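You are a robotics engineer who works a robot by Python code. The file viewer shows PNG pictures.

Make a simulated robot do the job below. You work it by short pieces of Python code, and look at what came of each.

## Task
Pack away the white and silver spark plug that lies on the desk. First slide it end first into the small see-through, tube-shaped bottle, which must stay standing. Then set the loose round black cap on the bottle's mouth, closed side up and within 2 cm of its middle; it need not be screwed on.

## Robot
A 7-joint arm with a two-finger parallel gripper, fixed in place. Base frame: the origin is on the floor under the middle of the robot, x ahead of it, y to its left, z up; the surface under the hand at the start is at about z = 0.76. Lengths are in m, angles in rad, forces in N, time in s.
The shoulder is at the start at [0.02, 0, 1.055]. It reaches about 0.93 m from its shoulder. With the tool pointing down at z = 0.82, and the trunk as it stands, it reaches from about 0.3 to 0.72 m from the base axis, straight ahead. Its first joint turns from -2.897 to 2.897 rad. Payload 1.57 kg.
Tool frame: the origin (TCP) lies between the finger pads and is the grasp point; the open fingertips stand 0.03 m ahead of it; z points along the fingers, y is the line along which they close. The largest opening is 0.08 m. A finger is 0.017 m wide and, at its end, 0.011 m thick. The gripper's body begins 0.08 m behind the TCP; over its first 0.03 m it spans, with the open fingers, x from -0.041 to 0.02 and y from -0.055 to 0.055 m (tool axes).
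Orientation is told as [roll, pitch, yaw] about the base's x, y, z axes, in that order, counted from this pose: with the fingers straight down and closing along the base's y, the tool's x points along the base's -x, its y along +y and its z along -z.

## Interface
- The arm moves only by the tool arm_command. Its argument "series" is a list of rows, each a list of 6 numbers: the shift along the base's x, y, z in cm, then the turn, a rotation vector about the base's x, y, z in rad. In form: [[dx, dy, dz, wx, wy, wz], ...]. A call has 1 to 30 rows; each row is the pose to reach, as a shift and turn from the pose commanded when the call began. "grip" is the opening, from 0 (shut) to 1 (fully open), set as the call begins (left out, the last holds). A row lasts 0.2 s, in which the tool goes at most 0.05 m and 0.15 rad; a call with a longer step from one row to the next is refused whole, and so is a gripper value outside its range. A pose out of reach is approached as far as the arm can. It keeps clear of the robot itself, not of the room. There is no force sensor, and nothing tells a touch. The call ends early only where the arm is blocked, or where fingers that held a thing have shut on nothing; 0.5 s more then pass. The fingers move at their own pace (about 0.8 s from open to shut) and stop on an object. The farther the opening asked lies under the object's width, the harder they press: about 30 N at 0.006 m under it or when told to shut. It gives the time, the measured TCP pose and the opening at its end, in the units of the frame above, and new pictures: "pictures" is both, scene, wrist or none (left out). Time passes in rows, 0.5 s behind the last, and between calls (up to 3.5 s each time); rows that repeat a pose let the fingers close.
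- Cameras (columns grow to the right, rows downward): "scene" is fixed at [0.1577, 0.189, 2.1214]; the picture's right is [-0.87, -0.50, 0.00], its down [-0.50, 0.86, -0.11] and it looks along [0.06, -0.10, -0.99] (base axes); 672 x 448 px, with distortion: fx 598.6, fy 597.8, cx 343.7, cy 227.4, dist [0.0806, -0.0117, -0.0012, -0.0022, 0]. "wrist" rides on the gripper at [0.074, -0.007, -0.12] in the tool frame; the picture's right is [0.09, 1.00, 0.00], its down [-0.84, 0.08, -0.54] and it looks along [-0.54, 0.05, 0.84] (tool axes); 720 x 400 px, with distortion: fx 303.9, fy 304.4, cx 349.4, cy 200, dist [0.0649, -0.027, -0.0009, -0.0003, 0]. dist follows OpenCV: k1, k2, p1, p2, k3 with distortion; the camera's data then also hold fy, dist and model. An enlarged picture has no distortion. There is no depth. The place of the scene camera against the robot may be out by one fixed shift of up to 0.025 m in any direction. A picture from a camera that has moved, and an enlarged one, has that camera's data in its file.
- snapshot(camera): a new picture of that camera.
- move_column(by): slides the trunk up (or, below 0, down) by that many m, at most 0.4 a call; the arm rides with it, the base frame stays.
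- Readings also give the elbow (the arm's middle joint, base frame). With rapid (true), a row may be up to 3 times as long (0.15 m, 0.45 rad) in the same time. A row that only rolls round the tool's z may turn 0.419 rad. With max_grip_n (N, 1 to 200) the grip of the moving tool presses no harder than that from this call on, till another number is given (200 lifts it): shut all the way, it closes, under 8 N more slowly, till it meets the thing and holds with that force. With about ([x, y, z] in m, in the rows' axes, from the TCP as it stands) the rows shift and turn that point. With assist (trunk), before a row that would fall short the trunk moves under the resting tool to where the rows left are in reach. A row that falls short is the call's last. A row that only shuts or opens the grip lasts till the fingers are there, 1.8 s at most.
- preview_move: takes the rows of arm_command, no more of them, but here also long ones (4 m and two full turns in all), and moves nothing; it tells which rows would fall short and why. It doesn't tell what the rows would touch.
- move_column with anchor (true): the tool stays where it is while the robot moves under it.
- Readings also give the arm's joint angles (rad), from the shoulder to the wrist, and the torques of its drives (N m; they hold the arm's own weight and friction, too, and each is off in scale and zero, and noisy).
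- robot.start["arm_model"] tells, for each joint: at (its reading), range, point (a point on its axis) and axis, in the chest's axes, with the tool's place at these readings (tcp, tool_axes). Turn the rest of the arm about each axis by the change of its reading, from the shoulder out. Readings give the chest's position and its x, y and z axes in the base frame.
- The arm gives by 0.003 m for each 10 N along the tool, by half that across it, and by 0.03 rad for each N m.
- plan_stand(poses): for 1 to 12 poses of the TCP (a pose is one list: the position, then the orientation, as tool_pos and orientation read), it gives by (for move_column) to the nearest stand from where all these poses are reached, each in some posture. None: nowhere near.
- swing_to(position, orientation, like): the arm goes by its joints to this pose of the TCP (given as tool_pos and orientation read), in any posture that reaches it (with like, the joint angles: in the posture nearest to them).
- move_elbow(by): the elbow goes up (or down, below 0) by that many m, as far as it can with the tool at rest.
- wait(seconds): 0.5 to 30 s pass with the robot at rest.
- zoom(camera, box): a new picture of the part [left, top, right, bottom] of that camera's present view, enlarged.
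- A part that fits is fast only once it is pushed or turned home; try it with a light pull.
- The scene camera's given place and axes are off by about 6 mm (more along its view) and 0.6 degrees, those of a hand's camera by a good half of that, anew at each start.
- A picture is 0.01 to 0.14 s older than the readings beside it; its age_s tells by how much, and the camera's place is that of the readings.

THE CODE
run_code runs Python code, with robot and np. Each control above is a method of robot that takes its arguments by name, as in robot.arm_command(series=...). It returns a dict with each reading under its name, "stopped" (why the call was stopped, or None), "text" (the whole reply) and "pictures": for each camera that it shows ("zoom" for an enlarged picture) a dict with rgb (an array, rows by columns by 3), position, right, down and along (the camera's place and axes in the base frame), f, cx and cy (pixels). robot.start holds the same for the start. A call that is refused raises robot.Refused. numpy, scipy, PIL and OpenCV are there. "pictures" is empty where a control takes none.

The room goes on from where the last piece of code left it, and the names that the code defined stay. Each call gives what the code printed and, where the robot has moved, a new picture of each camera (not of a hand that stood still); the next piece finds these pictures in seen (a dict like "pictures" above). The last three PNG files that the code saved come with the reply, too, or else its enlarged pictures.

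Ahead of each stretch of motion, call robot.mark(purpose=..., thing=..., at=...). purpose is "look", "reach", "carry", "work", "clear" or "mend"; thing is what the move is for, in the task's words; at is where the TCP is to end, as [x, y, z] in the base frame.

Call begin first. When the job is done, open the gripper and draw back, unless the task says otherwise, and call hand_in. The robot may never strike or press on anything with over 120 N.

Request:
begin()

```text
The code runs in /workdir/runs/start0.
clock: 0.0
tool_pos: [0.4309, 0.2597, 1.1368]
orientation: [0.0, -0.001, 0.0]
finger_gap: 0.0799
joint angles: [-0.531, 0.318, 0.045, 1.424, -0.014, 1.4, 0.576]
joint torques: [-1.24, -12.73, 1.12, -7.78, -0.19, 0.11, 0.13]
elbow: [0.1416, 0.0766, 1.3838]
trunk travel left (down, up): [-0.235, 0.245]
chest position: [-0.0006, 0.0001, 1.0541]
chest axes: [[1.0, 0.0, 0.0], [0.0, 1.0, 0.0], [0.0, 0.0, 1.0]]
at 0 s; pictures: scene, wrist
```

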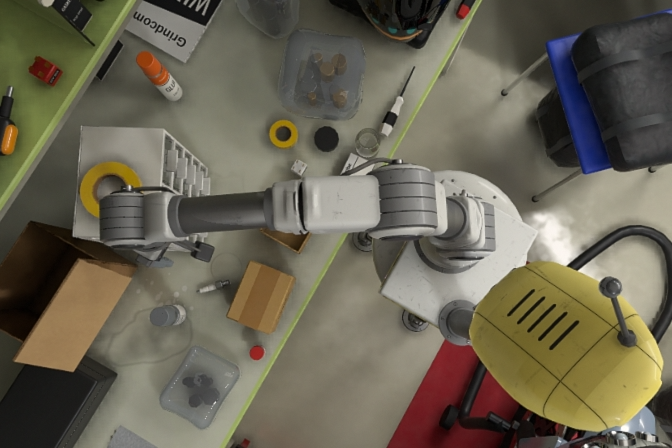

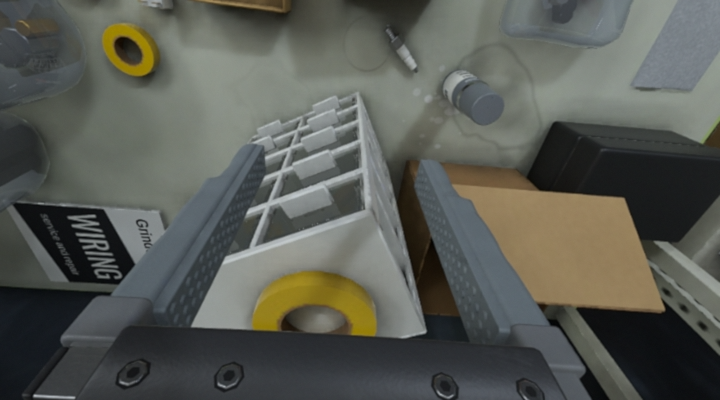

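```python
import json
s=robot.start
print({k:(v if k not in('pictures',) else list(v)) for k,v in s.items()})
for k,p in s['pictures'].items():
    print(k,{a:b for a,b in p.items() if a!='rgb'})
from PIL import Image
Z={}
def zoom(name,cam,box):
    r=robot.zoom(camera=cam,box=box)
    p=r['pictures']['zoom']; Z[name]=p
    Image.fromarray(p['rgb']).save(name+'.png')
    print(name,p['rgb'].shape,{a:b for a,b in p.items() if a!='rgb'})
    return p
zoom('z_bottle','scene',[300,105,412,180])
zoom('z_plug','scene',[160,250,272,325])
zoom('w_plug','wrist',[340,10,480,90])
```

```text
{'stopped': None, 'text': 'clock: 0.0\ntool_pos: [0.4309, 0.2597, 1.1368]\norientation: [0.0, -0.001, 0.0]\nfinger_gap: 0.0799\njoint angles: [-0.531, 0.318, 0.045, 1.424, -0.014, 1.4, 0.576]\njoint torques: [-1.24, -12.73, 1.12, -7.78, -0.19, 0.11, 0.13]\nelbow: [0.1416, 0.0766, 1.3838]\ntrunk travel left (down, up): [-0.235, 0.245]\nchest position: [-0.0006, 0.0001, 1.0541]\nchest axes: [[1.0, 0.0, 0.0], [0.0, 1.0, 0.0], [0.0, 0.0, 1.0]]', 'clock': 0.0, 'tool_pos': [0.4309, 0.2597, 1.1368], 'orientation': [0.0, -0.001, 0.0], 'finger_gap': 0.0799, 'joint angles': [-0.531, 0.318, 0.045, 1.424, -0.014, 1.4, 0.576], 'joint torques': [-1.24, -12.73, 1.12, -7.78, -0.19, 0.11, 0.13], 'elbow': [0.1416, 0.0766, 1.3838], 'trunk travel left (down, up)': [-0.235, 0.245], 'chest position': [-0.0006, 0.0001, 1.0541], 'chest axes': [[1.0, 0.0, 0.0], [0.0, 1.0, 0.0], [0.0, 0.0, 1.0]], 'pictures': ['scene', 'wrist'], 'arm_model': {'at': [-0.53023, 0.31782, 0.04468, 1.42489, -0.01431, 1.39923, 0.57526], 'range': [[-2.86234, 2.86234], [-1.46608, 2.05949], [-2.56563, 2.56563], [0.03491, 2.56563], [-2.86234, 2.86234], [-2.00713, 2.00713], [-3.00197, 3.00197]], 'point': [[0.02, 0.0, -0.14], [0.02, 0.0, 0.0], [0.0491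, 0.0171, 0.1026], [0.1443, 0.0746, 0.3313], [0.2394, 0.1357, 0.3464], [0.4305, 0.2596, 0.3069], [0.4306, 0.2596, 0.2369]], 'axis': [[0.0, 0.0, -1.0], [-0.5057, 0.8627, 0.0], [0.2696, 0.158, 0.9499], [-0.5418, 0.8404, 0.014], [0.8268, 0.5359, -0.1707], [-0.5439, 0.8391, -0.0002], [0.0002, -0.0001, -1.0]], 'slides': [False, False, False, False, False, False, False], 'tcp': [0.4306, 0.2596, 0.0819], 'tool_axes': [[-1.0, 0.0002, -0.0002], [0.0002, 1.0, -0.0001], [0.0002, -0.0001, -1.0]]}}
scene {'position': array([0.1577, 0.189 , 2.1214]), 'right': array([-0.8659, -0.5001,  0.    ]), 'down': array([-0.497 ,  0.8605, -0.1118]), 'along': array([ 0.0559, -0.0968, -0.9937]), 'f': 598.6, 'cx': 343.7, 'cy': 227.4, 'fy': 597.8, 'dist': array([ 0.0806, -0.0117, -0.0012, -0.0022,  0.    ]), 'model': 'radial', 'age_s': 0.063}
wrist {'position': array([0.358 , 0.2536, 1.2577]), 'right': array([-9.180e-02,  9.958e-01,  4.000e-04]), 'down': array([0.8373, 0.077 , 0.5413]), 'along': array([ 0.539 ,  0.05  , -0.8408]), 'f': 303.9, 'cx': 349.4, 'cy': 200.0, 'fy': 304.4, 'dist': array([ 0.0649, -0.027 , -0.0009, -0.0003,  0.    ]), 'model': 'radial', 'age_s': 0.047}
z_bottle (448, 672, 3) {'position': array([0.1577, 0.189 , 2.1214]), 'right': array([-0.8659, -0.5001,  0.    ]), 'down': array([-0.497 ,  0.8605, -0.1118]), 'along': array([ 0.0559, -0.0968, -0.9937]), 'f': 3594.2, 'cx': 262.1, 'cy': 732.6, 'age_s': 0.063}
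z_plug (448, 672, 3) {'position': array([0.1577, 0.189 , 2.1214]), 'right': array([-0.8659, -0.5001,  0.    ]), 'down': array([-0.497 ,  0.8605, -0.1118]), 'along': array([ 0.0559, -0.0968, -0.9937]), 'f': 3578.7, 'cx': 1093.3, 'cy': -134.6, 'age_s': 0.063}
w_plug (399, 720, 3) {'position': array([0.358 , 0.2536, 1.2577]), 'right': array([-9.180e-02,  9.958e-01,  4.000e-04]), 'down': array([0.8373, 0.077 , 0.5413]), 'along': array([ 0.539 ,  0.05  , -0.8408]), 'f': 1558.9, 'cx': 54.7, 'cy': 951.7, 'age_s': 0.047}
at 0 s; pictures: z_bottle.png, z_plug.png, w_plug.png
```

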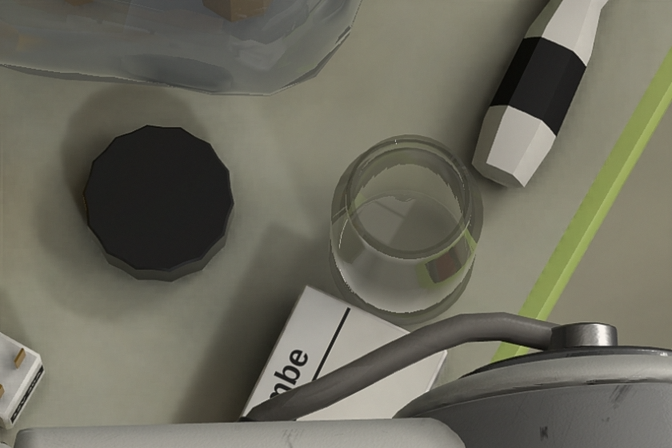

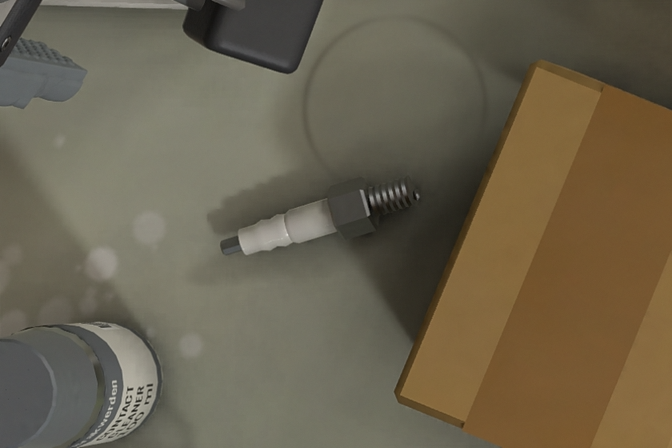

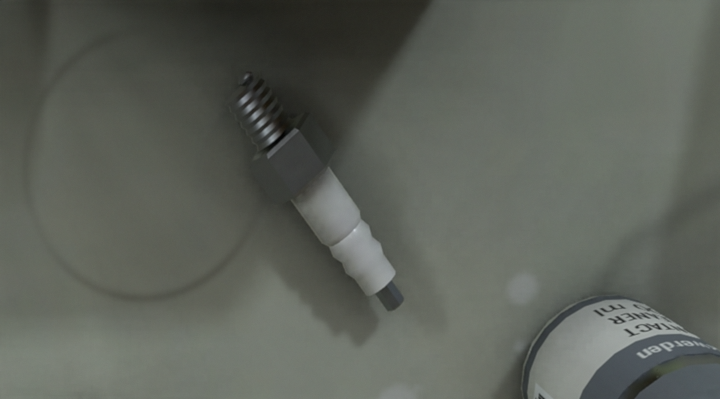

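```python
import cv2
from scipy.spatial.transform import Rotation as Rot
def ray(p,u,v):
    fx=p['f']; fy=p.get('fy',fx)
    if 'dist' in p and p['dist'] is not None:
        K=np.array([[fx,0,p['cx']],[0,fy,p['cy']],[0,0,1.]])
        x,y=cv2.undistortPoints(np.array([[[u,v]]],float),K,np.array(p['dist'],float))[0,0]
    else:
        x=(u-p['cx'])/fx; y=(v-p['cy'])/fy
    d=x*np.array(p['right'])+y*np.array(p['down'])+np.array(p['along'])
    return np.array(p['position'],float),d/np.linalg.norm(d)
def atz(p,u,v,z):
    o,d=ray(p,u,v); return o+d*(z-o[2])/d[2]
def tri(*rs):
    A=np.zeros((3,3));b=np.zeros(3)
    for o,d in rs:
        M=np.eye(3)-np.outer(d,d);A+=M;b+=M@o
    X=np.linalg.solve(A,b)
    return X,[np.linalg.norm(np.cross(X-o,d)) for o,d in rs]
def proj(p,X):
    X=np.atleast_2d(X)-np.array(p['position'])
    R=np.array([p['right'],p['down'],p['along']])
    c=X@R.T
    fx=p['f']; fy=p.get('fy',fx)
    K=np.array([[fx,0,p['cx']],[0,fy,p['cy']],[0,0,1.]])
    return cv2.projectPoints(c,np.zeros(3),np.zeros(3),K,np.array(p.get('dist',np.zeros(5)),float))[0][:,0]
np.set_printoptions(precision=4,suppress=True)
print('electrode',tri(ray(Z['z_plug'],420,194),ray(Z['w_plug'],246,73)))
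print('terminal',tri(ray(Z['z_plug'],221,247),ray(Z['w_plug'],396,305)))
for z in (0.76,0.77):
    print(z,atz(Z['z_plug'],420,194,z),atz(Z['z_plug'],221,247,z),atz(Z['w_plug'],246,73,z),atz(Z['w_plug'],396,305,z))
print('cap',atz(Z['z_bottle'],158,197,0.78),atz(Z['z_bottle'],84,197,0.78),atz(Z['z_bottle'],234,197,0.78))
for z in (0.76,0.8,0.83,0.85):
    print('mouth',z,atz(Z['z_bottle'],409,196,z))
print('base',atz(Z['z_bottle'],402,255,0.76))
zoom('z_a','scene',[224,80,448,230])
zoom('z_b','scene',[120,200,344,350])
zoom('z_c','scene',[40,90,264,240])
```

```text
electrode (array([0.3747, 0.2902, 0.8749]), [np.float64(0.006688836787442831), np.float64(0.006688836787442811)])
terminal (array([0.4124, 0.3281, 0.9224]), [np.float64(0.0004445058856071195), np.float64(0.0004445058856068732)])
0.76 [0.3925 0.2925 0.76  ] [0.4474 0.3472 0.76  ] [0.3822 0.3095 0.76  ] [0.4382 0.3639 0.76  ]
0.77 [0.3908 0.2917 0.77  ] [0.4452 0.346  0.77  ] [0.3817 0.3084 0.77  ] [0.4365 0.3617 0.77  ]
cap [ 0.3706 -0.1001  0.78  ] [ 0.395  -0.0859  0.78  ] [ 0.3454 -0.1146  0.78  ]
mouth 0.76 [ 0.2897 -0.1534  0.76  ]
mouth 0.8 [ 0.2858 -0.1433  0.8   ]
mouth 0.83 [ 0.2829 -0.1358  0.83  ]
mouth 0.85 [ 0.2809 -0.1307  0.85  ]
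base [ 0.2804 -0.1317  0.76  ]
z_a (448, 672, 3) {'position': array([0.1577, 0.189 , 2.1214]), 'right': array([-0.8659, -0.5001,  0.    ]), 'down': array([-0.497 ,  0.8605, -0.1118]), 'along': array([ 0.0559, -0.0968, -0.9937]), 'f': 1796.2, 'cx': 358.5, 'cy': 440.1, 'age_s': 0.063}
z_b (448, 672, 3) {'position': array([0.1577, 0.189 , 2.1214]), 'right': array([-0.8659, -0.5001,  0.    ]), 'down': array([-0.497 ,  0.8605, -0.1118]), 'along': array([ 0.0559, -0.0968, -0.9937]), 'f': 1789.4, 'cx': 665.3, 'cy': 81.9, 'age_s': 0.063}
z_c (448, 672, 3) {'position': array([0.1577, 0.189 , 2.1214]), 'right': array([-0.8659, -0.5001,  0.    ]), 'down': array([-0.497 ,  0.8605, -0.1118]), 'along': array([ 0.0559, -0.0968, -0.9937]), 'f': 1797.1, 'cx': 900.5, 'cy': 410.0, 'age_s': 0.063}
at 0 s; pictures: z_a.png, z_b.png, z_c.png
```

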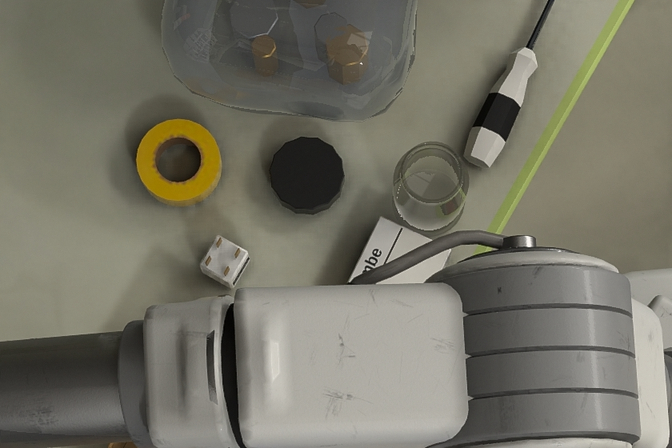

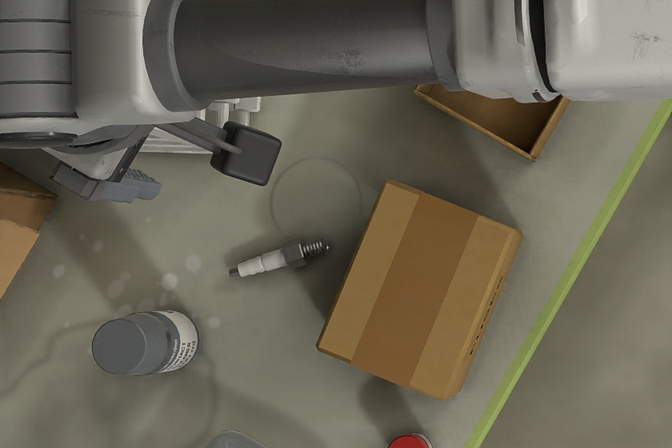

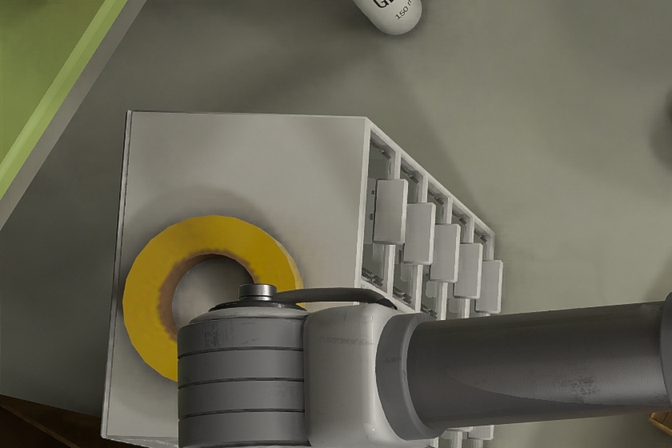

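```python
zoom('z_can','scene',[120,280,232,355])
zoom('w_can','wrist',[400,50,544,130])
zoom('z_box','scene',[195,252,321,336])
```

```text
z_can (448, 672, 3) {'position': array([0.1577, 0.189 , 2.1214]), 'right': array([-0.8659, -0.5001,  0.    ]), 'down': array([-0.497 ,  0.8605, -0.1118]), 'along': array([ 0.0559, -0.0968, -0.9937]), 'f': 3582.6, 'cx': 1328.1, 'cy': -312.0, 'age_s': 0.063}
w_can (399, 720, 3) {'position': array([0.358 , 0.2536, 1.2577]), 'right': array([-0.0918,  0.9958,  0.0004]), 'down': array([0.8373, 0.077 , 0.5413]), 'along': array([ 0.539 ,  0.05  , -0.8408]), 'f': 1530.2, 'cx': -244.3, 'cy': 741.8, 'age_s': 0.047}
z_box (448, 672, 3) {'position': array([0.1577, 0.189 , 2.1214]), 'right': array([-0.8659, -0.5001,  0.    ]), 'down': array([-0.497 ,  0.8605, -0.1118]), 'along': array([ 0.0559, -0.0968, -0.9937]), 'f': 3192.6, 'cx': 790.1, 'cy': -130.9, 'age_s': 0.063}
at 0 s; pictures: z_can.png, w_can.png, z_box.png
```

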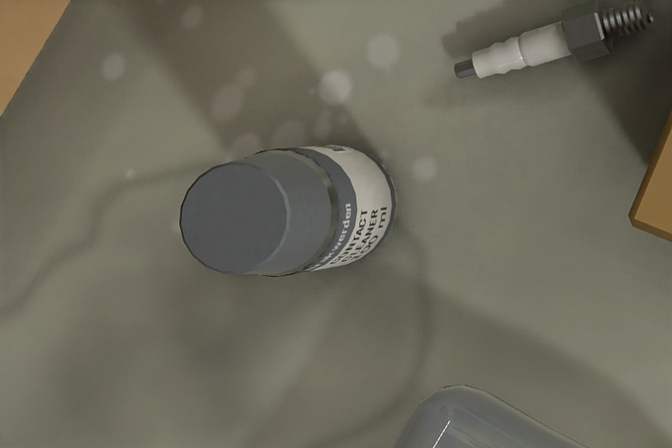

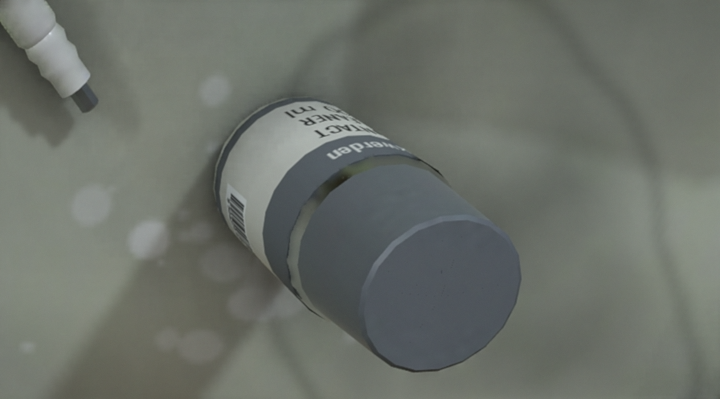

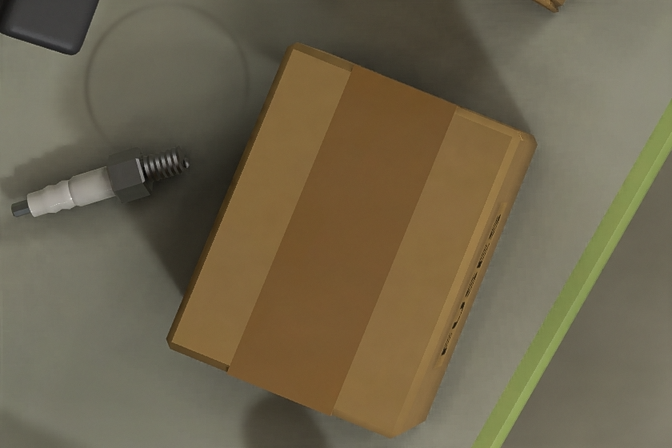

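```python
zoom('w_fing','wrist',[200,100,500,267])
zoom('w_top','wrist',[200,0,500,167])
zoom('w_all','wrist',[0,0,720,400])
```

```text
w_fing (399, 720, 3) {'position': array([0.358 , 0.2536, 1.2577]), 'right': array([-0.0918,  0.9958,  0.0004]), 'down': array([0.8373, 0.077 , 0.5413]), 'along': array([ 0.539 ,  0.05  , -0.8408]), 'f': 730.6, 'cx': 358.4, 'cy': 238.1, 'age_s': 0.047}
w_top (399, 720, 3) {'position': array([0.358 , 0.2536, 1.2577]), 'right': array([-0.0918,  0.9958,  0.0004]), 'down': array([0.8373, 0.077 , 0.5413]), 'along': array([ 0.539 ,  0.05  , -0.8408]), 'f': 740.0, 'cx': 358.3, 'cy': 476.1, 'age_s': 0.047}
w_all (399, 720, 3) {'position': array([0.358 , 0.2536, 1.2577]), 'right': array([-0.0918,  0.9958,  0.0004]), 'down': array([0.8373, 0.077 , 0.5413]), 'along': array([ 0.539 ,  0.05  , -0.8408]), 'f': 310.1, 'cx': 348.3, 'cy': 198.9, 'age_s': 0.047}
at 0 s; pictures: w_fing.png, w_top.png, w_all.png
```

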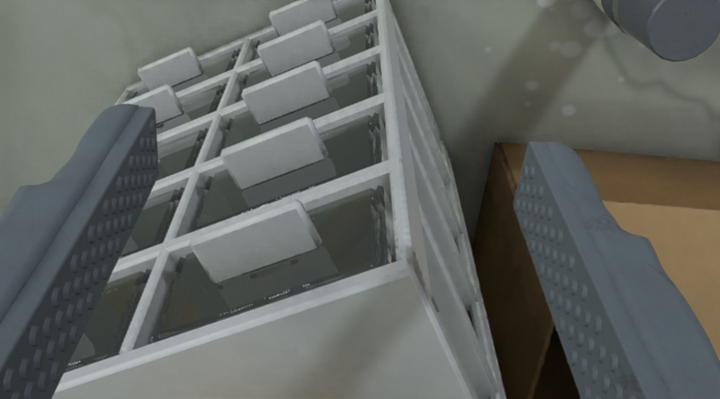

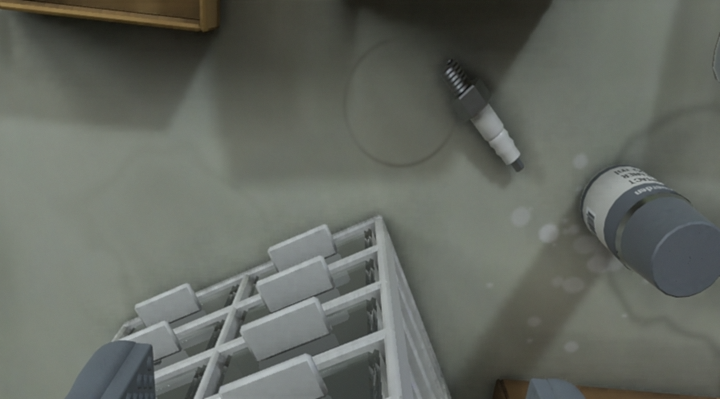

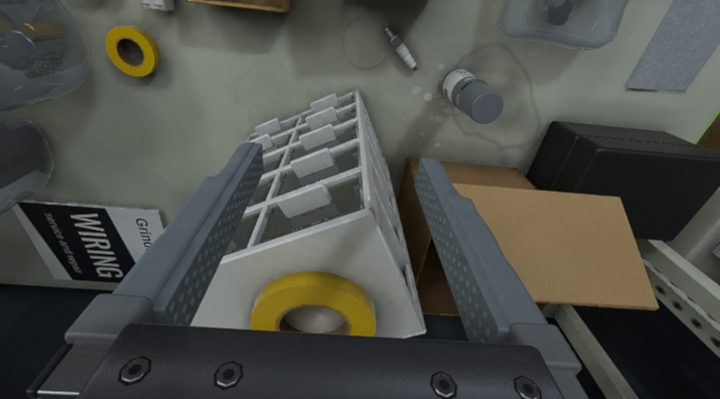

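```python
W0=robot.start['pictures']['wrist']; S0=robot.start['pictures']['scene']
off=np.array([-0.009,0.016,0])
print('can base',atz(Z['w_can'],290,175,0.76),atz(Z['z_can'],338,205,0.76)+off)
for z in (0.86,0.88,0.9,0.92): print('can top',z,atz(Z['w_can'],441,293,z),atz(Z['z_can'],235,217,z)+off)
print('cab base corner',atz(Z['w_top'],380,216,0.76),atz(Z['w_top'],125,322,0.76), atz(Z['z_c'],494,235,0.76)+off)
for z in (1.0,1.03,1.05,1.07): print('cab top',z,atz(Z['w_fing'],410,265,z),atz(W0,426,335,z),atz(Z['z_c'],367,118,z)+off,atz(Z['z_c'],128,111,z)+off,atz(Z['z_c'],103,437,z)+off)
print('box base',atz(Z['z_box'],538,143,0.76)+off,atz(Z['z_box'],424,425,0.76)+off)
for z in (0.82,0.84,0.86,0.88): print('box top',z,[atz(Z['z_box'],u,v,z)+off for u,v in [(520,132),(396,438),(167,346),(294,42)]])
print('big box',[atz(W0,u,v,0.76) for u,v in [(408,160),(520,170)]])
for z in (0.95,1.0,1.05): print('flap',z,[atz(W0,u,v,z) for u,v in [(455,184),(624,198),(664,311)]],[atz(S0,u,v,z)+off for u,v in [(134,278),(74,372),(14,360)]])
print('tape',atz(W0,130,50,0.78),atz(Z['z_a'],178,160,0.78)+off)
print('open box',atz(Z['w_top'],210,30,0.80),atz(Z['z_b'],415,90,0.80)+off)
# finger tip in tool frame
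def Rtool(o): return Rot.from_euler('xyz',o).as_matrix()@np.diag([-1.,1,-1])
R0=Rtool(s['orientation']);p0=np.array(s['tool_pos'])
for u,v,y in [(155,108,-.04),(158,180,-.04),(529,143,.04),(514,205,.04),(575,399,.04),(632,399,.04)]:
    o,d=ray(Z['w_fing'],u,v); o=R0.T@(o-p0); d=R0.T@d
    print(u,v,o+d*(y-o[1])/d[1])
```

```text
can base [0.4521 0.4301 0.76  ] [0.45   0.4282 0.76  ]
can top 0.86 [0.4584 0.442  0.86  ] [0.4568 0.4333 0.86  ]
can top 0.88 [0.4534 0.4325 0.88  ] [0.4519 0.4297 0.88  ]
can top 0.9 [0.4483 0.423  0.9   ] [0.447  0.4261 0.9   ]
can top 0.92 [0.4433 0.4136 0.92  ] [0.4421 0.4225 0.92  ]
cab base corner [0.4748 0.2788 0.76  ] [0.5634 0.1075 0.76  ] [0.5645 0.1115 0.76  ]
cab top 1.0 [0.5349 0.2923 1.    ] [0.7347 0.395  1.    ] [0.6013 0.1037 1.    ] [0.7361 0.1763 1.    ] [0.6362 0.3605 1.    ]
cab top 1.03 [0.5143 0.2878 1.03  ] [0.6909 0.3786 1.03  ] [0.5892 0.1064 1.03  ] [0.7204 0.177  1.03  ] [0.6231 0.3564 1.03  ]
cab top 1.05 [0.5005 0.2848 1.05  ] [0.6616 0.3676 1.05  ] [0.5811 0.1082 1.05  ] [0.71   0.1775 1.05  ] [0.6144 0.3536 1.05  ]
cab top 1.07 [0.4868 0.2818 1.07  ] [0.6324 0.3566 1.07  ] [0.573 0.11  1.07 ] [0.6995 0.178  1.07  ] [0.6057 0.3508 1.07  ]
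box base [0.2595 0.2274 0.76  ] [0.241  0.3533 0.76  ]
box top 0.82 [array([0.2632, 0.2262, 0.82  ]), array([0.244 , 0.3568, 0.82  ]), array([0.3427, 0.3716, 0.82  ]), array([0.3616, 0.2408, 0.82  ])]
box top 0.84 [array([0.2614, 0.2259, 0.84  ]), array([0.2425, 0.3545, 0.84  ]), array([0.3398, 0.369 , 0.84  ]), array([0.3583, 0.2403, 0.84  ])]
box top 0.86 [array([0.2597, 0.2256, 0.86  ]), array([0.2411, 0.3522, 0.86  ]), array([0.3368, 0.3665, 0.86  ]), array([0.355 , 0.2397, 0.86  ])]
box top 0.88 [array([0.2579, 0.2253, 0.88  ]), array([0.2396, 0.3498, 0.88  ]), array([0.3338, 0.3639, 0.88  ]), array([0.3518, 0.2392, 0.88  ])]
big box [array([0.5828, 0.3799, 0.76  ]), array([0.5851, 0.5836, 0.76  ])]
flap 0.95 [array([0.5222, 0.3915, 0.95  ]), array([0.5236, 0.5894, 0.95  ]), array([0.7097, 0.7609, 0.95  ])] [array([0.5153, 0.3783, 0.95  ]), array([0.5158, 0.5814, 0.95  ]), array([0.6228, 0.6159, 0.95  ])]
flap 1.0 [array([0.4955, 0.3691, 1.    ]), array([0.4967, 0.5348, 1.    ]), array([0.6525, 0.6784, 1.    ])] [array([0.4997, 0.3709, 1.    ]), array([0.5001, 0.5653, 1.    ]), array([0.6026, 0.5984, 1.    ])]
flap 1.05 [array([0.4689, 0.3467, 1.05  ]), array([0.4698, 0.4803, 1.05  ]), array([0.5954, 0.596 , 1.05  ])] [array([0.484 , 0.3635, 1.05  ]), array([0.4844, 0.5492, 1.05  ]), array([0.5824, 0.5808, 1.05  ])]
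tape [ 0.4469 -0.0428  0.78  ] [ 0.4516 -0.0433  0.78  ]
open box [0.3786 0.1767 0.8   ] [0.381  0.1745 0.8   ]
155 108 [ 0.0145 -0.04    0.011 ]
158 180 [-0.0007 -0.04    0.0098]
529 143 [0.0038 0.04   0.0332]
514 205 [-0.0129  0.04    0.0334]
575 399 [-0.0157  0.04   -0.0291]
632 399 [ 0.0006  0.04   -0.0453]
at 0 s; pictures: none, as the robot has not moved
```

```python
from PIL import ImageDraw
def crop(p,box,name,k=3,gain=1.0,pts=None,lines=None,grid=True,gamma=1.0):
    a=np.clip(255*(p['rgb']/255.)**gamma*gain,0,255).astype(np.uint8)
    im=Image.fromarray(a).crop(box); im=im.resize((int(im.width*k),int(im.height*k)),Image.BICUBIC)
    d=ImageDraw.Draw(im)
    f=lambda q:((q[0]+.5-box[0])*k,(q[1]+.5-box[1])*k)
    if grid:
        st=20 if k>=3 else 50
        for x in range((box[0]//st+1)*st,box[2],st): X=f((x,0))[0]; d.line([X,0,X,8],fill='yellow'); d.text((X-8,9),str(x),fill='yellow')
        for y in range((box[1]//st+1)*st,box[3],st): Y=f((0,y))[1]; d.line([0,Y,8,Y],fill='yellow'); d.text((9,Y-5),str(y),fill='yellow')
    if pts is not None:
        for q in pts: X,Y=f(q); d.ellipse([X-1.5,Y-1.5,X+1.5,Y+1.5],fill='red')
    if lines is not None:
        for L in lines: d.line([f(q) for q in L],fill='cyan')
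    im.save(name+'.png')
crop(Z['z_bottle'],(300,115,520,345),'c1',4,1.5)
crop(Z['w_plug'],(190,50,450,330),'c2',3,1.5)
crop(Z['z_plug'],(200,150,440,280),'c3',4,1.5)
```

```text
at 0 s; pictures: c1.png, c2.png, c3.png
```

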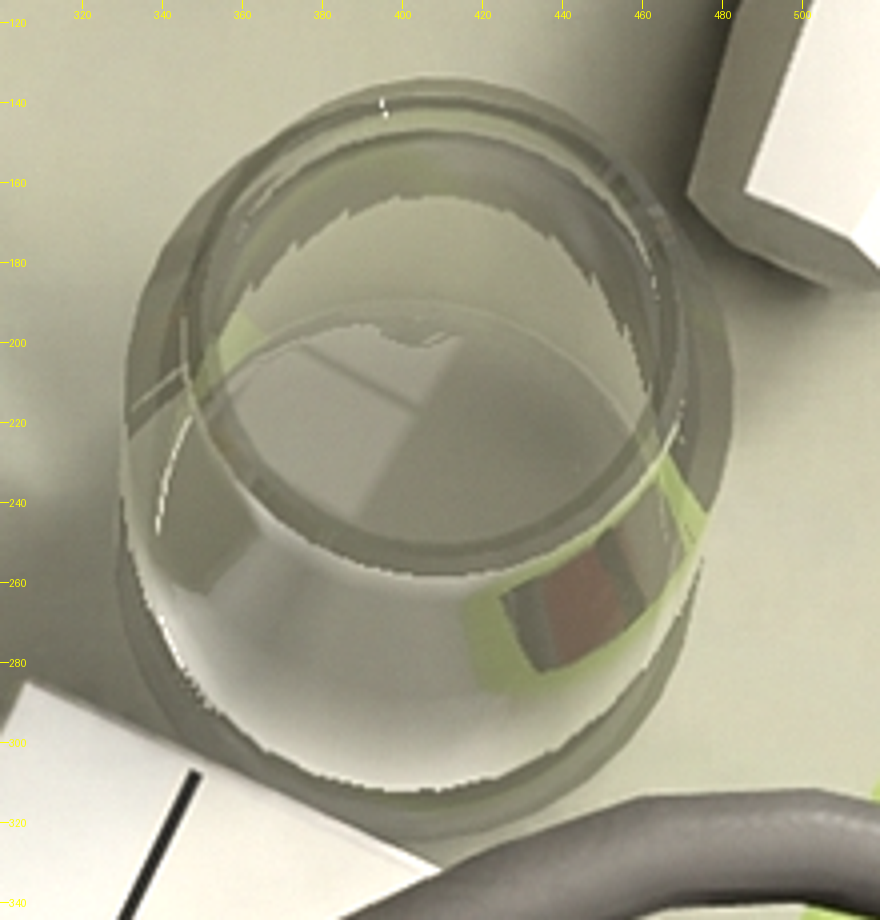

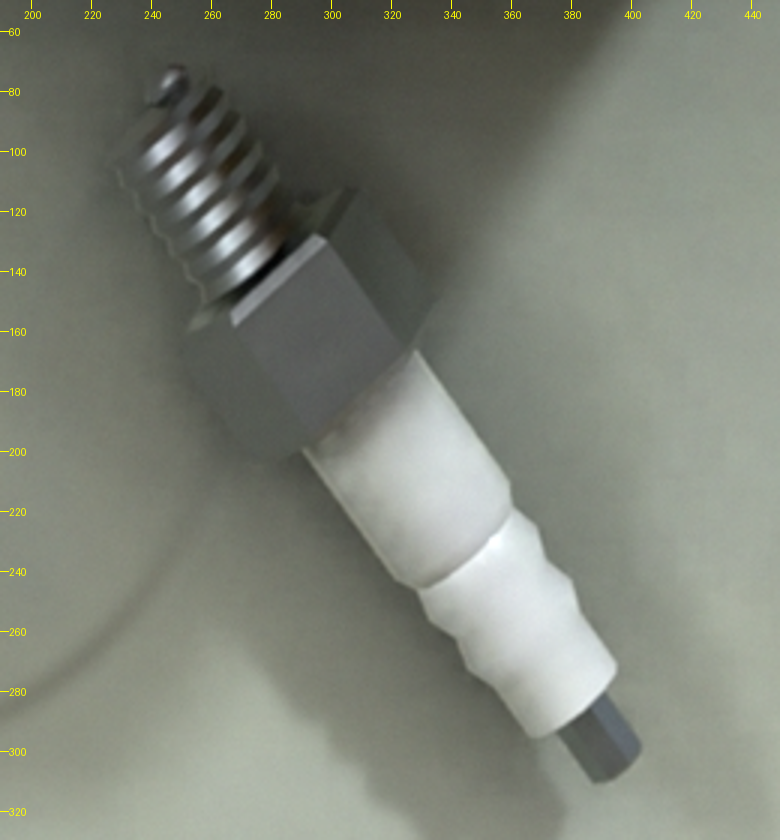

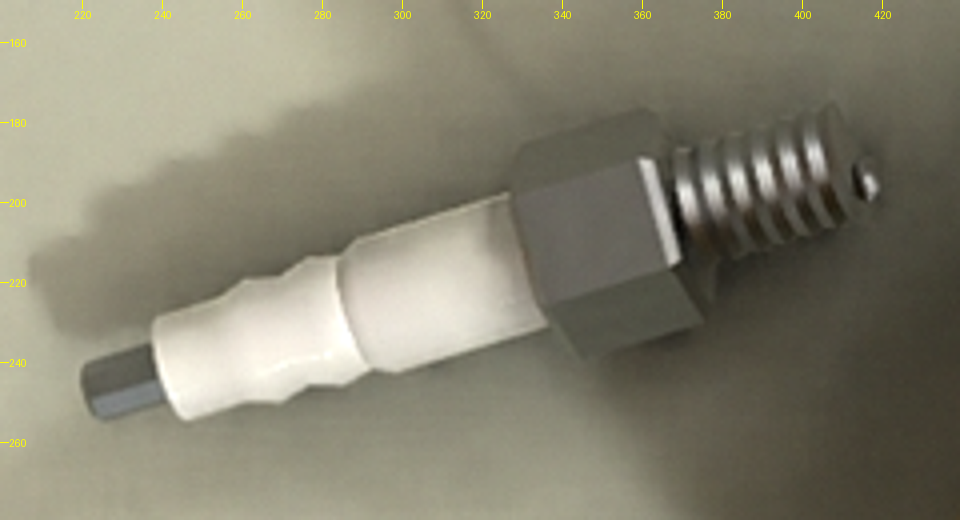

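```python
zoom('z_grip','scene',[90,180,225,270])
zoom('w_fl','wrist',[190,130,310,197])
zoom('w_fr','wrist',[380,145,500,212])
```

```text
z_grip (448, 672, 3) {'position': array([0.1577, 0.189 , 2.1214]), 'right': array([-0.8659, -0.5001,  0.    ]), 'down': array([-0.497 ,  0.8605, -0.1118]), 'along': array([ 0.0559, -0.0968, -0.9937]), 'f': 2990.9, 'cx': 1254.4, 'cy': 235.7, 'age_s': 0.063}
w_fl (399, 720, 3) {'position': array([0.358 , 0.2536, 1.2577]), 'right': array([-0.0918,  0.9958,  0.0004]), 'down': array([0.8373, 0.077 , 0.5413]), 'along': array([ 0.539 ,  0.05  , -0.8408]), 'f': 1817.5, 'cx': 946.3, 'cy': 415.5, 'age_s': 0.047}
w_fr (399, 720, 3) {'position': array([0.358 , 0.2536, 1.2577]), 'right': array([-0.0918,  0.9958,  0.0004]), 'down': array([0.8373, 0.077 , 0.5413]), 'along': array([ 0.539 ,  0.05  , -0.8408]), 'f': 1817.5, 'cx': -175.5, 'cy': 327.0, 'age_s': 0.047}
at 0 s; pictures: z_grip.png, w_fl.png, w_fr.png
```

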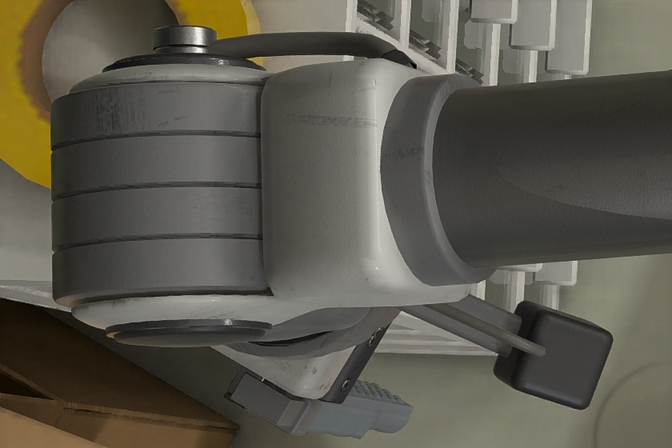

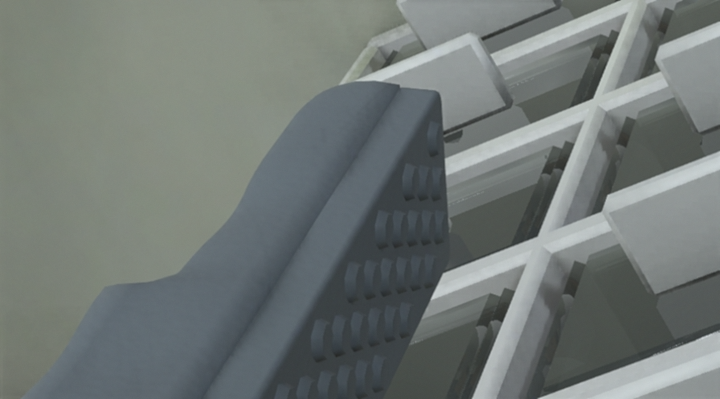

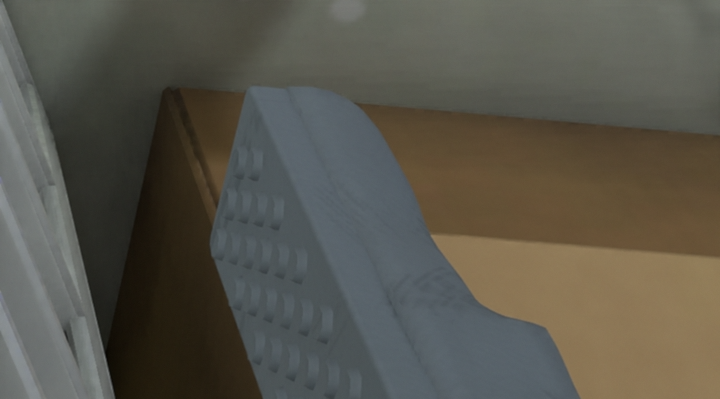

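```python
from scipy.optimize import least_squares
def tray(p,u,v,R,p_):
    o,d=ray(p,u,v); return R.T@(o-p_),R.T@d
for (a,b) in [((440,92),(248,88)),((449,262),(210,247))]:
    o,d1=tray(Z['w_fl'],*a,R0,p0); o,d2=tray(Z['w_fr'],*b,R0,p0)
    for g in (0.08,0.082):
        t=np.linalg.lstsq(np.c_[-d1,d2],np.array([0,g,0]),rcond=None)[0]
        print(g,o+d1*t[0],o+d2*t[1])
M=s['arm_model']; AT=np.array(M['at']); RG=np.array(M['range']); PT=np.array(M['point']); AX=np.array(M['axis']); AX/=np.linalg.norm(AX,axis=1)[:,None]
def fk(q,h=1.0541,allp=False):
    R=np.eye(3); t=np.zeros(3); P=[]
    for i in range(7):
        P.append(R@PT[i]+t)
        Ri=Rot.from_rotvec(AX[i]*(q[i]-AT[i])).as_matrix()
        t=t+R@(PT[i]-Ri@PT[i]); R=R@Ri
    c=np.array([0,0,h])
    p=R@np.array(M['tcp'])+t+c; Rt=R@np.array(M['tool_axes']).T
    return (p,Rt,np.array(P)+c) if allp else (p,Rt)
def ik(p,R,q0,h=1.0541,w=0.003):
    def f(q):
        a,B=fk(q,h); return np.r_[a-p,0.3*Rot.from_matrix(B@R.T).as_rotvec(),w*(q-q0)]
    r=least_squares(f,np.clip(q0,RG[:,0]+1e-3,RG[:,1]-1e-3),bounds=(RG[:,0],RG[:,1]))
    return r.x,np.linalg.norm(r.fun[:6])
d2r=np.pi/180
qg,e=ik(np.array([0.3875,0.315,0.79]),Rtool([0,0,44*d2r]),AT); print('grasp',qg,e,fk(qg,allp=True)[2][[3,5]])
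print(Rtool([0,90*d2r,60*d2r]))
for h in (1.0541,1.15,0.95):
  for yaw in (44,60,75,90,105):
    for pit in (80,90):
        R=Rtool([0,pit*d2r,yaw*d2r]); p=np.array([0.272,-0.115,0.862])-0.018*R[:,2]
        q,e=ik(p,R,qg,h); print(h,yaw,pit,q.round(2),round(e,4),fk(q,h,True)[2][[3,5]].round(3).tolist())
```

```text
0.08 [ 0.009  -0.0432  0.0232] [0.0086 0.0368 0.023 ]
0.082 [ 0.0074 -0.0441  0.0268] [0.007  0.0379 0.0266]
0.08 [-0.0071 -0.0432  0.0229] [-0.0073  0.0368  0.0228]
0.082 [-0.0091 -0.0442  0.0265] [-0.0093  0.0378  0.0264]
grasp [-0.546   0.7896  0.2121  1.813  -0.2814  0.5687  0.1675] 5.3686417369452334e-05 [[0.2549 0.1511 1.2839]
 [0.3875 0.315  1.015 ]]
[[-0.    -0.866 -0.5  ]
 [-0.     0.5   -0.866]
 [ 1.     0.    -0.   ]]
1.0541 44 80 [-0.29  0.99 -0.2   1.94 -0.54  1.5  -0.26] 0.0 [[0.328, 0.084, 1.224], [0.444, 0.051, 0.904]]
1.0541 44 90 [-0.31  1.11 -0.22  1.87 -0.54  1.62 -0.26] 0.0 [[0.343, 0.097, 1.185], [0.447, 0.054, 0.862]]
1.0541 60 80 [-0.45  0.96 -0.22  2.09 -0.68  1.36 -0.21] 0.0 [[0.307, 0.129, 1.233], [0.392, 0.092, 0.904]]
1.0541 60 90 [-0.48  1.09 -0.25  2.02 -0.67  1.47 -0.2 ] 0.0 [[0.32, 0.147, 1.192], [0.393, 0.095, 0.862]]
1.0541 75 80 [-0.6   0.95 -0.25  2.24 -0.83  1.22 -0.12] 0.0 [[0.282, 0.168, 1.238], [0.334, 0.116, 0.904]]
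1.0541 75 90 [-0.64  1.08 -0.28  2.17 -0.8   1.33 -0.1 ] 0.0 [[0.293, 0.192, 1.193], [0.335, 0.12, 0.862]]
1.0541 90 80 [-0.75  0.95 -0.28  2.4  -1.02  1.1   0.04] 0.0 [[0.255, 0.206, 1.235], [0.272, 0.124, 0.904]]
1.0541 90 90 [-0.81  1.11 -0.31  2.32 -0.95  1.19  0.05] 0.0 [[0.261, 0.235, 1.186], [0.272, 0.128, 0.862]]
1.0541 105 80 [-0.87  1.   -0.28  2.55 -1.27  1.03  0.29] 0.0001 [[0.234, 0.238, 1.223], [0.21, 0.116, 0.904]]
1.0541 105 90 [-0.96  1.17 -0.33  2.47 -1.14  1.08  0.28] 0.0001 [[0.225, 0.276, 1.165], [0.209, 0.12, 0.862]]
1.15 44 80 [-0.28  1.25 -0.18  1.78 -0.5   1.41 -0.21] 0.0 [[0.36, 0.091, 1.233], [0.444, 0.051, 0.904]]
1.15 44 90 [-0.3   1.37 -0.2   1.68 -0.5   1.56 -0.22] 0.0001 [[0.365, 0.099, 1.191], [0.447, 0.054, 0.862]]
1.15 60 80 [-0.45  1.23 -0.22  1.93 -0.63  1.26 -0.16] 0.0 [[0.339, 0.146, 1.237], [0.392, 0.092, 0.904]]
1.15 60 90 [-0.47  1.36 -0.23  1.83 -0.61  1.41 -0.16] 0.0 [[0.343, 0.157, 1.194], [0.393, 0.095, 0.862]]
1.15 75 80 [-0.62  1.24 -0.26  2.07 -0.77  1.11 -0.07] 0.0 [[0.31, 0.198, 1.235], [0.334, 0.116, 0.904]]
1.15 75 90 [-0.65  1.37 -0.27  1.97 -0.73  1.26 -0.07] 0.0 [[0.312, 0.21, 1.191], [0.335, 0.12, 0.862]]
1.15 90 80 [-0.82  1.28 -0.31  2.22 -0.93  0.96  0.09] 0.0 [[0.27, 0.251, 1.222], [0.272, 0.124, 0.904]]
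1.15 90 90 [-0.84  1.41 -0.3   2.12 -0.86  1.11  0.07] 0.0 [[0.269, 0.261, 1.177], [0.272, 0.128, 0.862]]
1.15 105 80 [-1.01  1.36 -0.34  2.36 -1.15  0.83  0.34] 0.0001 [[0.221, 0.297, 1.194], [0.21, 0.116, 0.904]]
1.15 105 90 [-1.04  1.49 -0.33  2.25 -1.01  0.96  0.28] 0.0 [[0.212, 0.306, 1.148], [0.209, 0.12, 0.862]]
0.95 44 80 [-0.29  0.72 -0.2   2.02 -0.59  1.66 -0.34] 0.0 [[0.273, 0.068, 1.199], [0.444, 0.051, 0.904]]
0.95 44 90 [-0.32  0.83 -0.23  1.99 -0.61  1.75 -0.33] 0.0 [[0.297, 0.083, 1.167], [0.447, 0.054, 0.862]]
0.95 60 80 [-0.42  0.66 -0.21  2.18 -0.74  1.54 -0.31] 0.0 [[0.248, 0.095, 1.214], [0.392, 0.092, 0.904]]
0.95 60 90 [-0.47  0.79 -0.25  2.14 -0.74  1.62 -0.28] 0.0 [[0.272, 0.118, 1.181], [0.393, 0.095, 0.862]]
0.95 75 80 [-0.53  0.6  -0.2   2.34 -0.89  1.44 -0.24] 0.0 [[0.223, 0.112, 1.227], [0.334, 0.116, 0.904]]
0.95 75 90 [-0.6   0.75 -0.26  2.3  -0.88  1.5  -0.19] 0.0 [[0.247, 0.144, 1.191], [0.335, 0.12, 0.862]]
0.95 90 80 [-0.62  0.55 -0.17  2.5  -1.07  1.36 -0.12] 0.0 [[0.201, 0.122, 1.238], [0.272, 0.124, 0.904]]
0.95 90 90 [-0.71  0.72 -0.25  2.47 -1.05  1.41 -0.05] 0.0 [[0.224, 0.165, 1.198], [0.272, 0.128, 0.862]]
0.95 105 80 [-0.74  0.58 -0.21  2.57 -1.21  1.31 -0.06] 0.0305 [[0.192, 0.146, 1.233], [0.243, 0.132, 0.896]]
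0.95 105 90 [-0.83  0.76 -0.28  2.57 -1.19  1.35  0.08] 0.02 [[0.21, 0.196, 1.187], [0.23, 0.13, 0.853]]
at 0 s; pictures: none, as the robot has not moved
```

```python
from scipy.interpolate import PchipInterpolator
CMD={'p':np.array([0.4307,0.2596,1.1365]),'R':Rtool([0,0,0])}
LOG=[]
def rows_for(wps,v=0.035,w=0.11,nmin=2):
    P=[np.zeros(6)]+[np.r_[np.array(p)-CMD['p'],Rot.from_matrix(R@CMD['R'].T).as_rotvec()] for p,R in wps]
    P=np.array(P); dP=np.diff(P,axis=0)
    L=np.r_[0,np.cumsum(np.maximum(np.linalg.norm(dP[:,:3],axis=1)/v,np.linalg.norm(dP[:,3:],axis=1)/w)+1e-6)]
    f=PchipInterpolator(L,P)
    n=max(nmin,int(np.ceil(L[-1]+2)))
    sp=np.minimum(1,np.minimum(np.arange(n)+0.7,n-np.arange(n)-0.4)/2.2)
    X=f(np.cumsum(sp)/sp.sum()*L[-1]); X[:,:3]*=100
    return X
def go(wps,v=0.035,w=0.11,nmin=2,**kw):
    X=rows_for(wps,v,w,nmin)
    r=robot.arm_command(series=X.tolist(),**kw)
    if r['stopped'] is None:
        CMD['p']=np.array(wps[-1][0],float); CMD['R']=wps[-1][1]
    else:
        CMD['p']=np.array(r['tool_pos']); CMD['R']=Rtool(r['orientation'])
    LOG.append(r); print(len(X),'rows;',r['text']); return r
Rg=Rtool([0,0,44*d2r])
wps=[([0.400,0.305,1.04],Rtool([0,0,30*d2r])),([0.390,0.317,0.885],Rg)]
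print(robot.preview_move(series=rows_for(wps).tolist())['text'])
robot.mark(purpose='reach',thing='spark plug',at=[0.3875,0.315,0.791])
r1=go(wps,grip=0.45)
W1=robot.snapshot(camera='wrist')['pictures']['wrist']
c=proj(W1,[0.409,0.335,0.77])[0]; print(c)
zoom('w1_plug','wrist',[int(c[0]-108),int(max(0,c[1]-60)),int(c[0]+108),int(max(0,c[1]-60)+120)])
zoom('z_a1','scene',[224,100,448,250])
```

```text
every row is in reach
12 rows; clock: 2.9
tool_pos: [0.3885, 0.3166, 0.8841]
orientation: [-0.001, -0.002, 0.768]
finger_gap: 0.0359
joint angles: [-0.571, 0.599, 0.182, 1.803, -0.15, 0.75, 0.063]
joint torques: [-0.71, -15.28, 1.7, -6.1, -0.12, 0.12, 0.15]
elbow: [0.2088, 0.1291, 1.3328]
joints allow a turn about the tool's z of: [3.84, -3.84]
trunk travel left (down, up): [-0.235, 0.245]
chest position: [-0.0006, 0.0001, 1.0541]
chest axes: [[1.0, 0.0, 0.0], [0.0, 1.0, 0.0], [0.0, 0.0, 1.0]]
[345.557  146.8089]
w1_plug (399, 720, 3) {'position': array([0.3412, 0.261 , 1.0037]), 'right': array([-0.7576,  0.6527,  0.0004]), 'down': array([0.5469, 0.6343, 0.5464]), 'along': array([ 0.3564,  0.4141, -0.8376]), 'f': 1020.1, 'cx': 374.2, 'cy': 378.3, 'age_s': 0.033}
z_a1 (448, 672, 3) {'position': array([0.1577, 0.189 , 2.1214]), 'right': array([-0.8659, -0.5001,  0.    ]), 'down': array([-0.497 ,  0.8605, -0.1118]), 'along': array([ 0.0559, -0.0968, -0.9937]), 'f': 1792.2, 'cx': 358.3, 'cy': 380.1, 'age_s': 0.082}
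at 3 s; pictures: scene, wrist, w1_plug.png, z_a1.png
```

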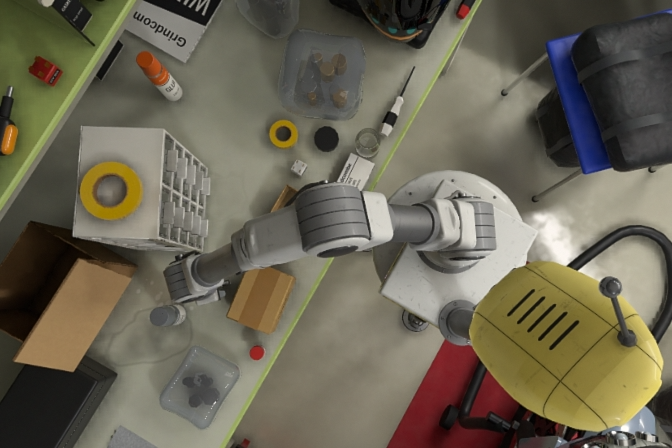

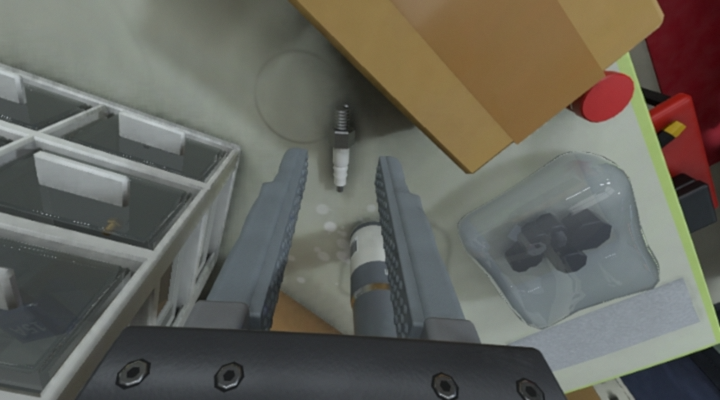

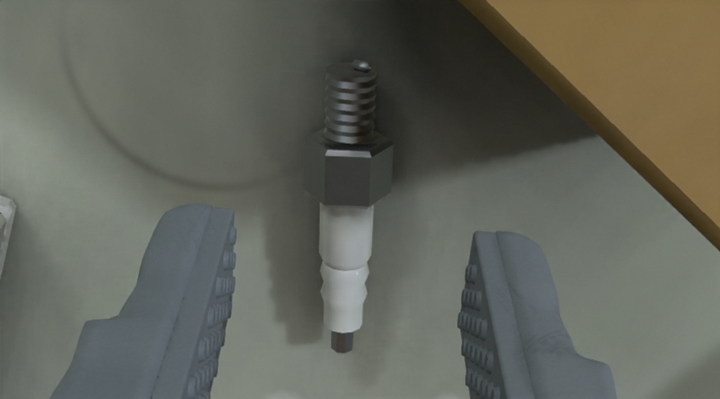

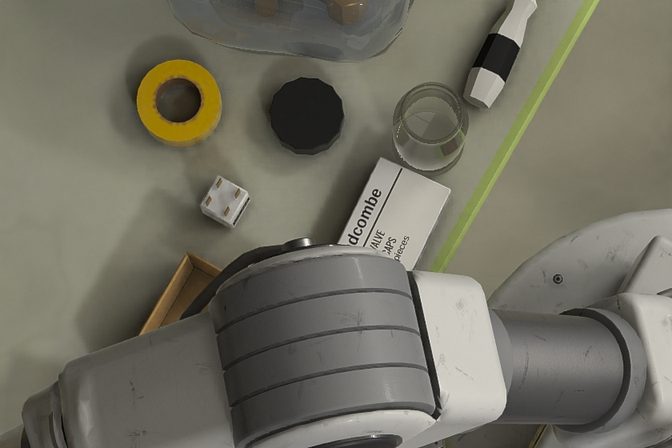

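```python
zoom('w1_p2','wrist',[254,98,434,198])
crop(Z['w1_p2'],(280,15,430,390),'c1',3,1.6)
R1=Rtool(r1['orientation']);p1=np.array(r1['tool_pos'])
print('cab corner',tri(ray(Z['w_top'],380,216),ray(W1,241,147)))
print('electrode',tri(ray(Z['w_plug'],246,77),ray(Z['w1_plug'],361,66)))
print('hexA',tri(ray(Z['w_plug'],268,158),ray(Z['w1_plug'],325,156)))
print('hexB',tri(ray(Z['w_plug'],298,131),ray(Z['w1_plug'],371,157)))
print('hexC',tri(ray(Z['w_plug'],293,196),ray(Z['w1_plug'],324,204)))
print('hexD',tri(ray(Z['w_plug'],323,169),ray(Z['w1_plug'],369,206)))
for z in (0.82,0.84,0.86): print('carton',z,atz(W1,469,173,z),atz(Z['z_box'],167,346,z)+off,atz(W1,664,18,z),atz(Z['z_box'],396,438,z)+off,atz(W1,290,0,z))
o,d1=tray(Z['w1_plug'],233,209,R1,p1); o,d2=tray(Z['w1_plug'],474,232,R1,p1)
for g in (0.036,0.038):
    t=np.linalg.lstsq(np.c_[-d1,d2],np.array([0,g,0]),rcond=None)[0]
    print(g,o+d1*t[0],o+d2*t[1])
```

```text
w1_p2 (399, 720, 3) {'position': array([0.3412, 0.261 , 1.0037]), 'right': array([-0.7576,  0.6527,  0.0004]), 'down': array([0.5469, 0.6343, 0.5464]), 'along': array([ 0.3564,  0.4141, -0.8376]), 'f': 1222.6, 'cx': 381.1, 'cy': 406.3, 'age_s': 0.033}
cab corner (array([0.4712, 0.2786, 0.775 ]), [np.float64(0.0006176766159599075), np.float64(0.0006176766159599686)])
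electrode (array([0.3816, 0.3049, 0.7975]), [np.float64(0.0006396806061066259), np.float64(0.0006396806061065537)])
hexA (array([0.3993, 0.3135, 0.7997]), [np.float64(0.00047561435357906383), np.float64(0.0004756143535791087)])
hexB (array([0.3926, 0.3205, 0.7978]), [np.float64(0.0005365466278414319), np.float64(0.0005365466278413768)])
hexC (array([0.408 , 0.3223, 0.7959]), [np.float64(0.0003341282416465883), np.float64(0.00033412824164661575)])
hexD (array([0.4009, 0.3292, 0.7956]), [np.float64(0.00035309387216672346), np.float64(0.00035309387216681307)])
carton 0.82 [0.3439 0.3882 0.82  ] [0.3427 0.3716 0.82  ] [0.2274 0.3728 0.82  ] [0.244  0.3568 0.82  ] [0.3645 0.243  0.82  ]
carton 0.84 [0.3436 0.3743 0.84  ] [0.3398 0.369  0.84  ] [0.2398 0.3606 0.84  ] [0.2425 0.3545 0.84  ] [0.3619 0.2449 0.84  ]
carton 0.86 [0.3433 0.3605 0.86  ] [0.3368 0.3665 0.86  ] [0.2522 0.3484 0.86  ] [0.2411 0.3522 0.86  ] [0.3594 0.2469 0.86  ]
0.036 [ 0.0096 -0.0222  0.0204] [0.0092 0.0138 0.0202]
0.038 [ 0.0061 -0.0231  0.0282] [0.0057 0.0149 0.028 ]
at 3 s; pictures: w1_p2.png, c1.png
```

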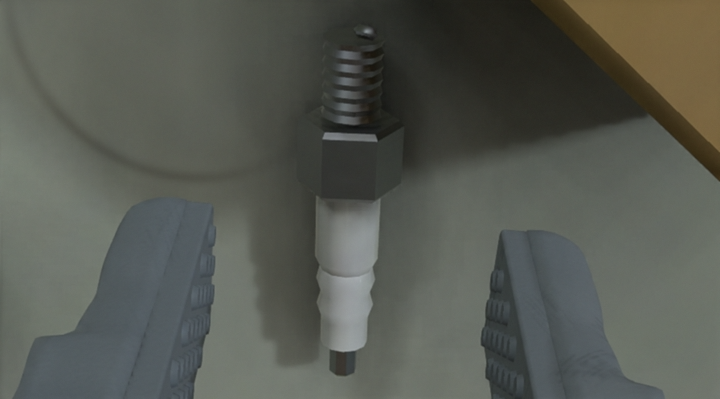

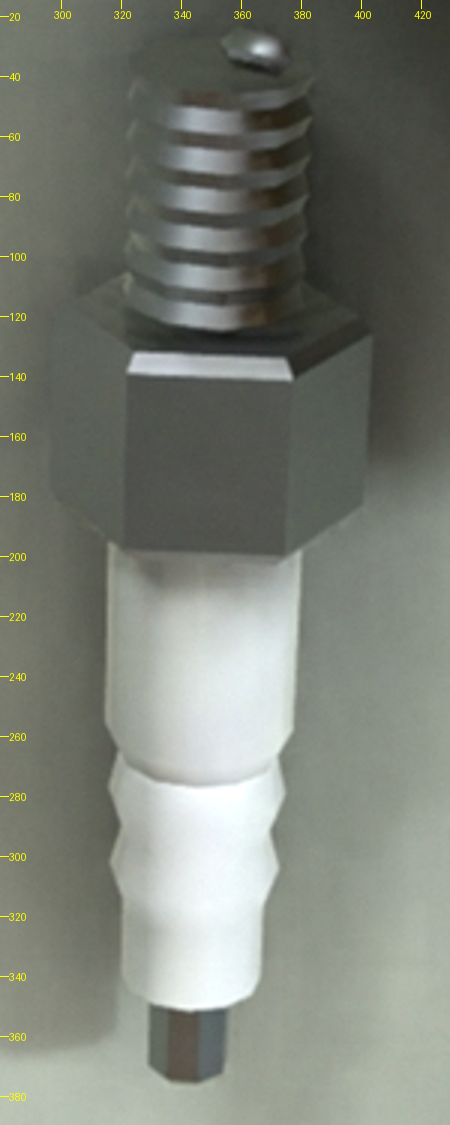

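```python
zoom('w1_top','wrist',[180,35,540,275])
def ortho(p,z,x0,x1,y0,y1,res=0.0003):
    xs=np.arange(x0,x1,res); ys=np.arange(y0,y1,res)
    X,Y=np.meshgrid(xs,ys,indexing='ij')
    uv=proj(p,np.c_[X.ravel(),Y.ravel(),np.full(X.size,z)]).reshape(*X.shape,2).astype(np.float32)
    return cv2.remap(p['rgb'],uv[...,0],uv[...,1],cv2.INTER_CUBIC)
A=ortho(Z['w_top'],0.76,0.35,0.56,0.22,0.43); B=ortho(Z['w1_top'],0.76,0.35,0.56,0.22,0.43)
en=lambda a:np.clip((a.astype(float)-50)*2.6,0,255).astype(np.uint8)
Image.fromarray(en(A)).save('c1.png');Image.fromarray(en(B)).save('c2.png')
```

```text
w1_top (399, 720, 3) {'position': array([0.3412, 0.261 , 1.0037]), 'right': array([-0.7576,  0.6527,  0.0004]), 'down': array([0.5469, 0.6343, 0.5464]), 'along': array([ 0.3564,  0.4141, -0.8376]), 'f': 512.4, 'cx': 342.8, 'cy': 272.7, 'age_s': 0.033}
at 3 s; pictures: w1_top.png, c1.png, c2.png
```

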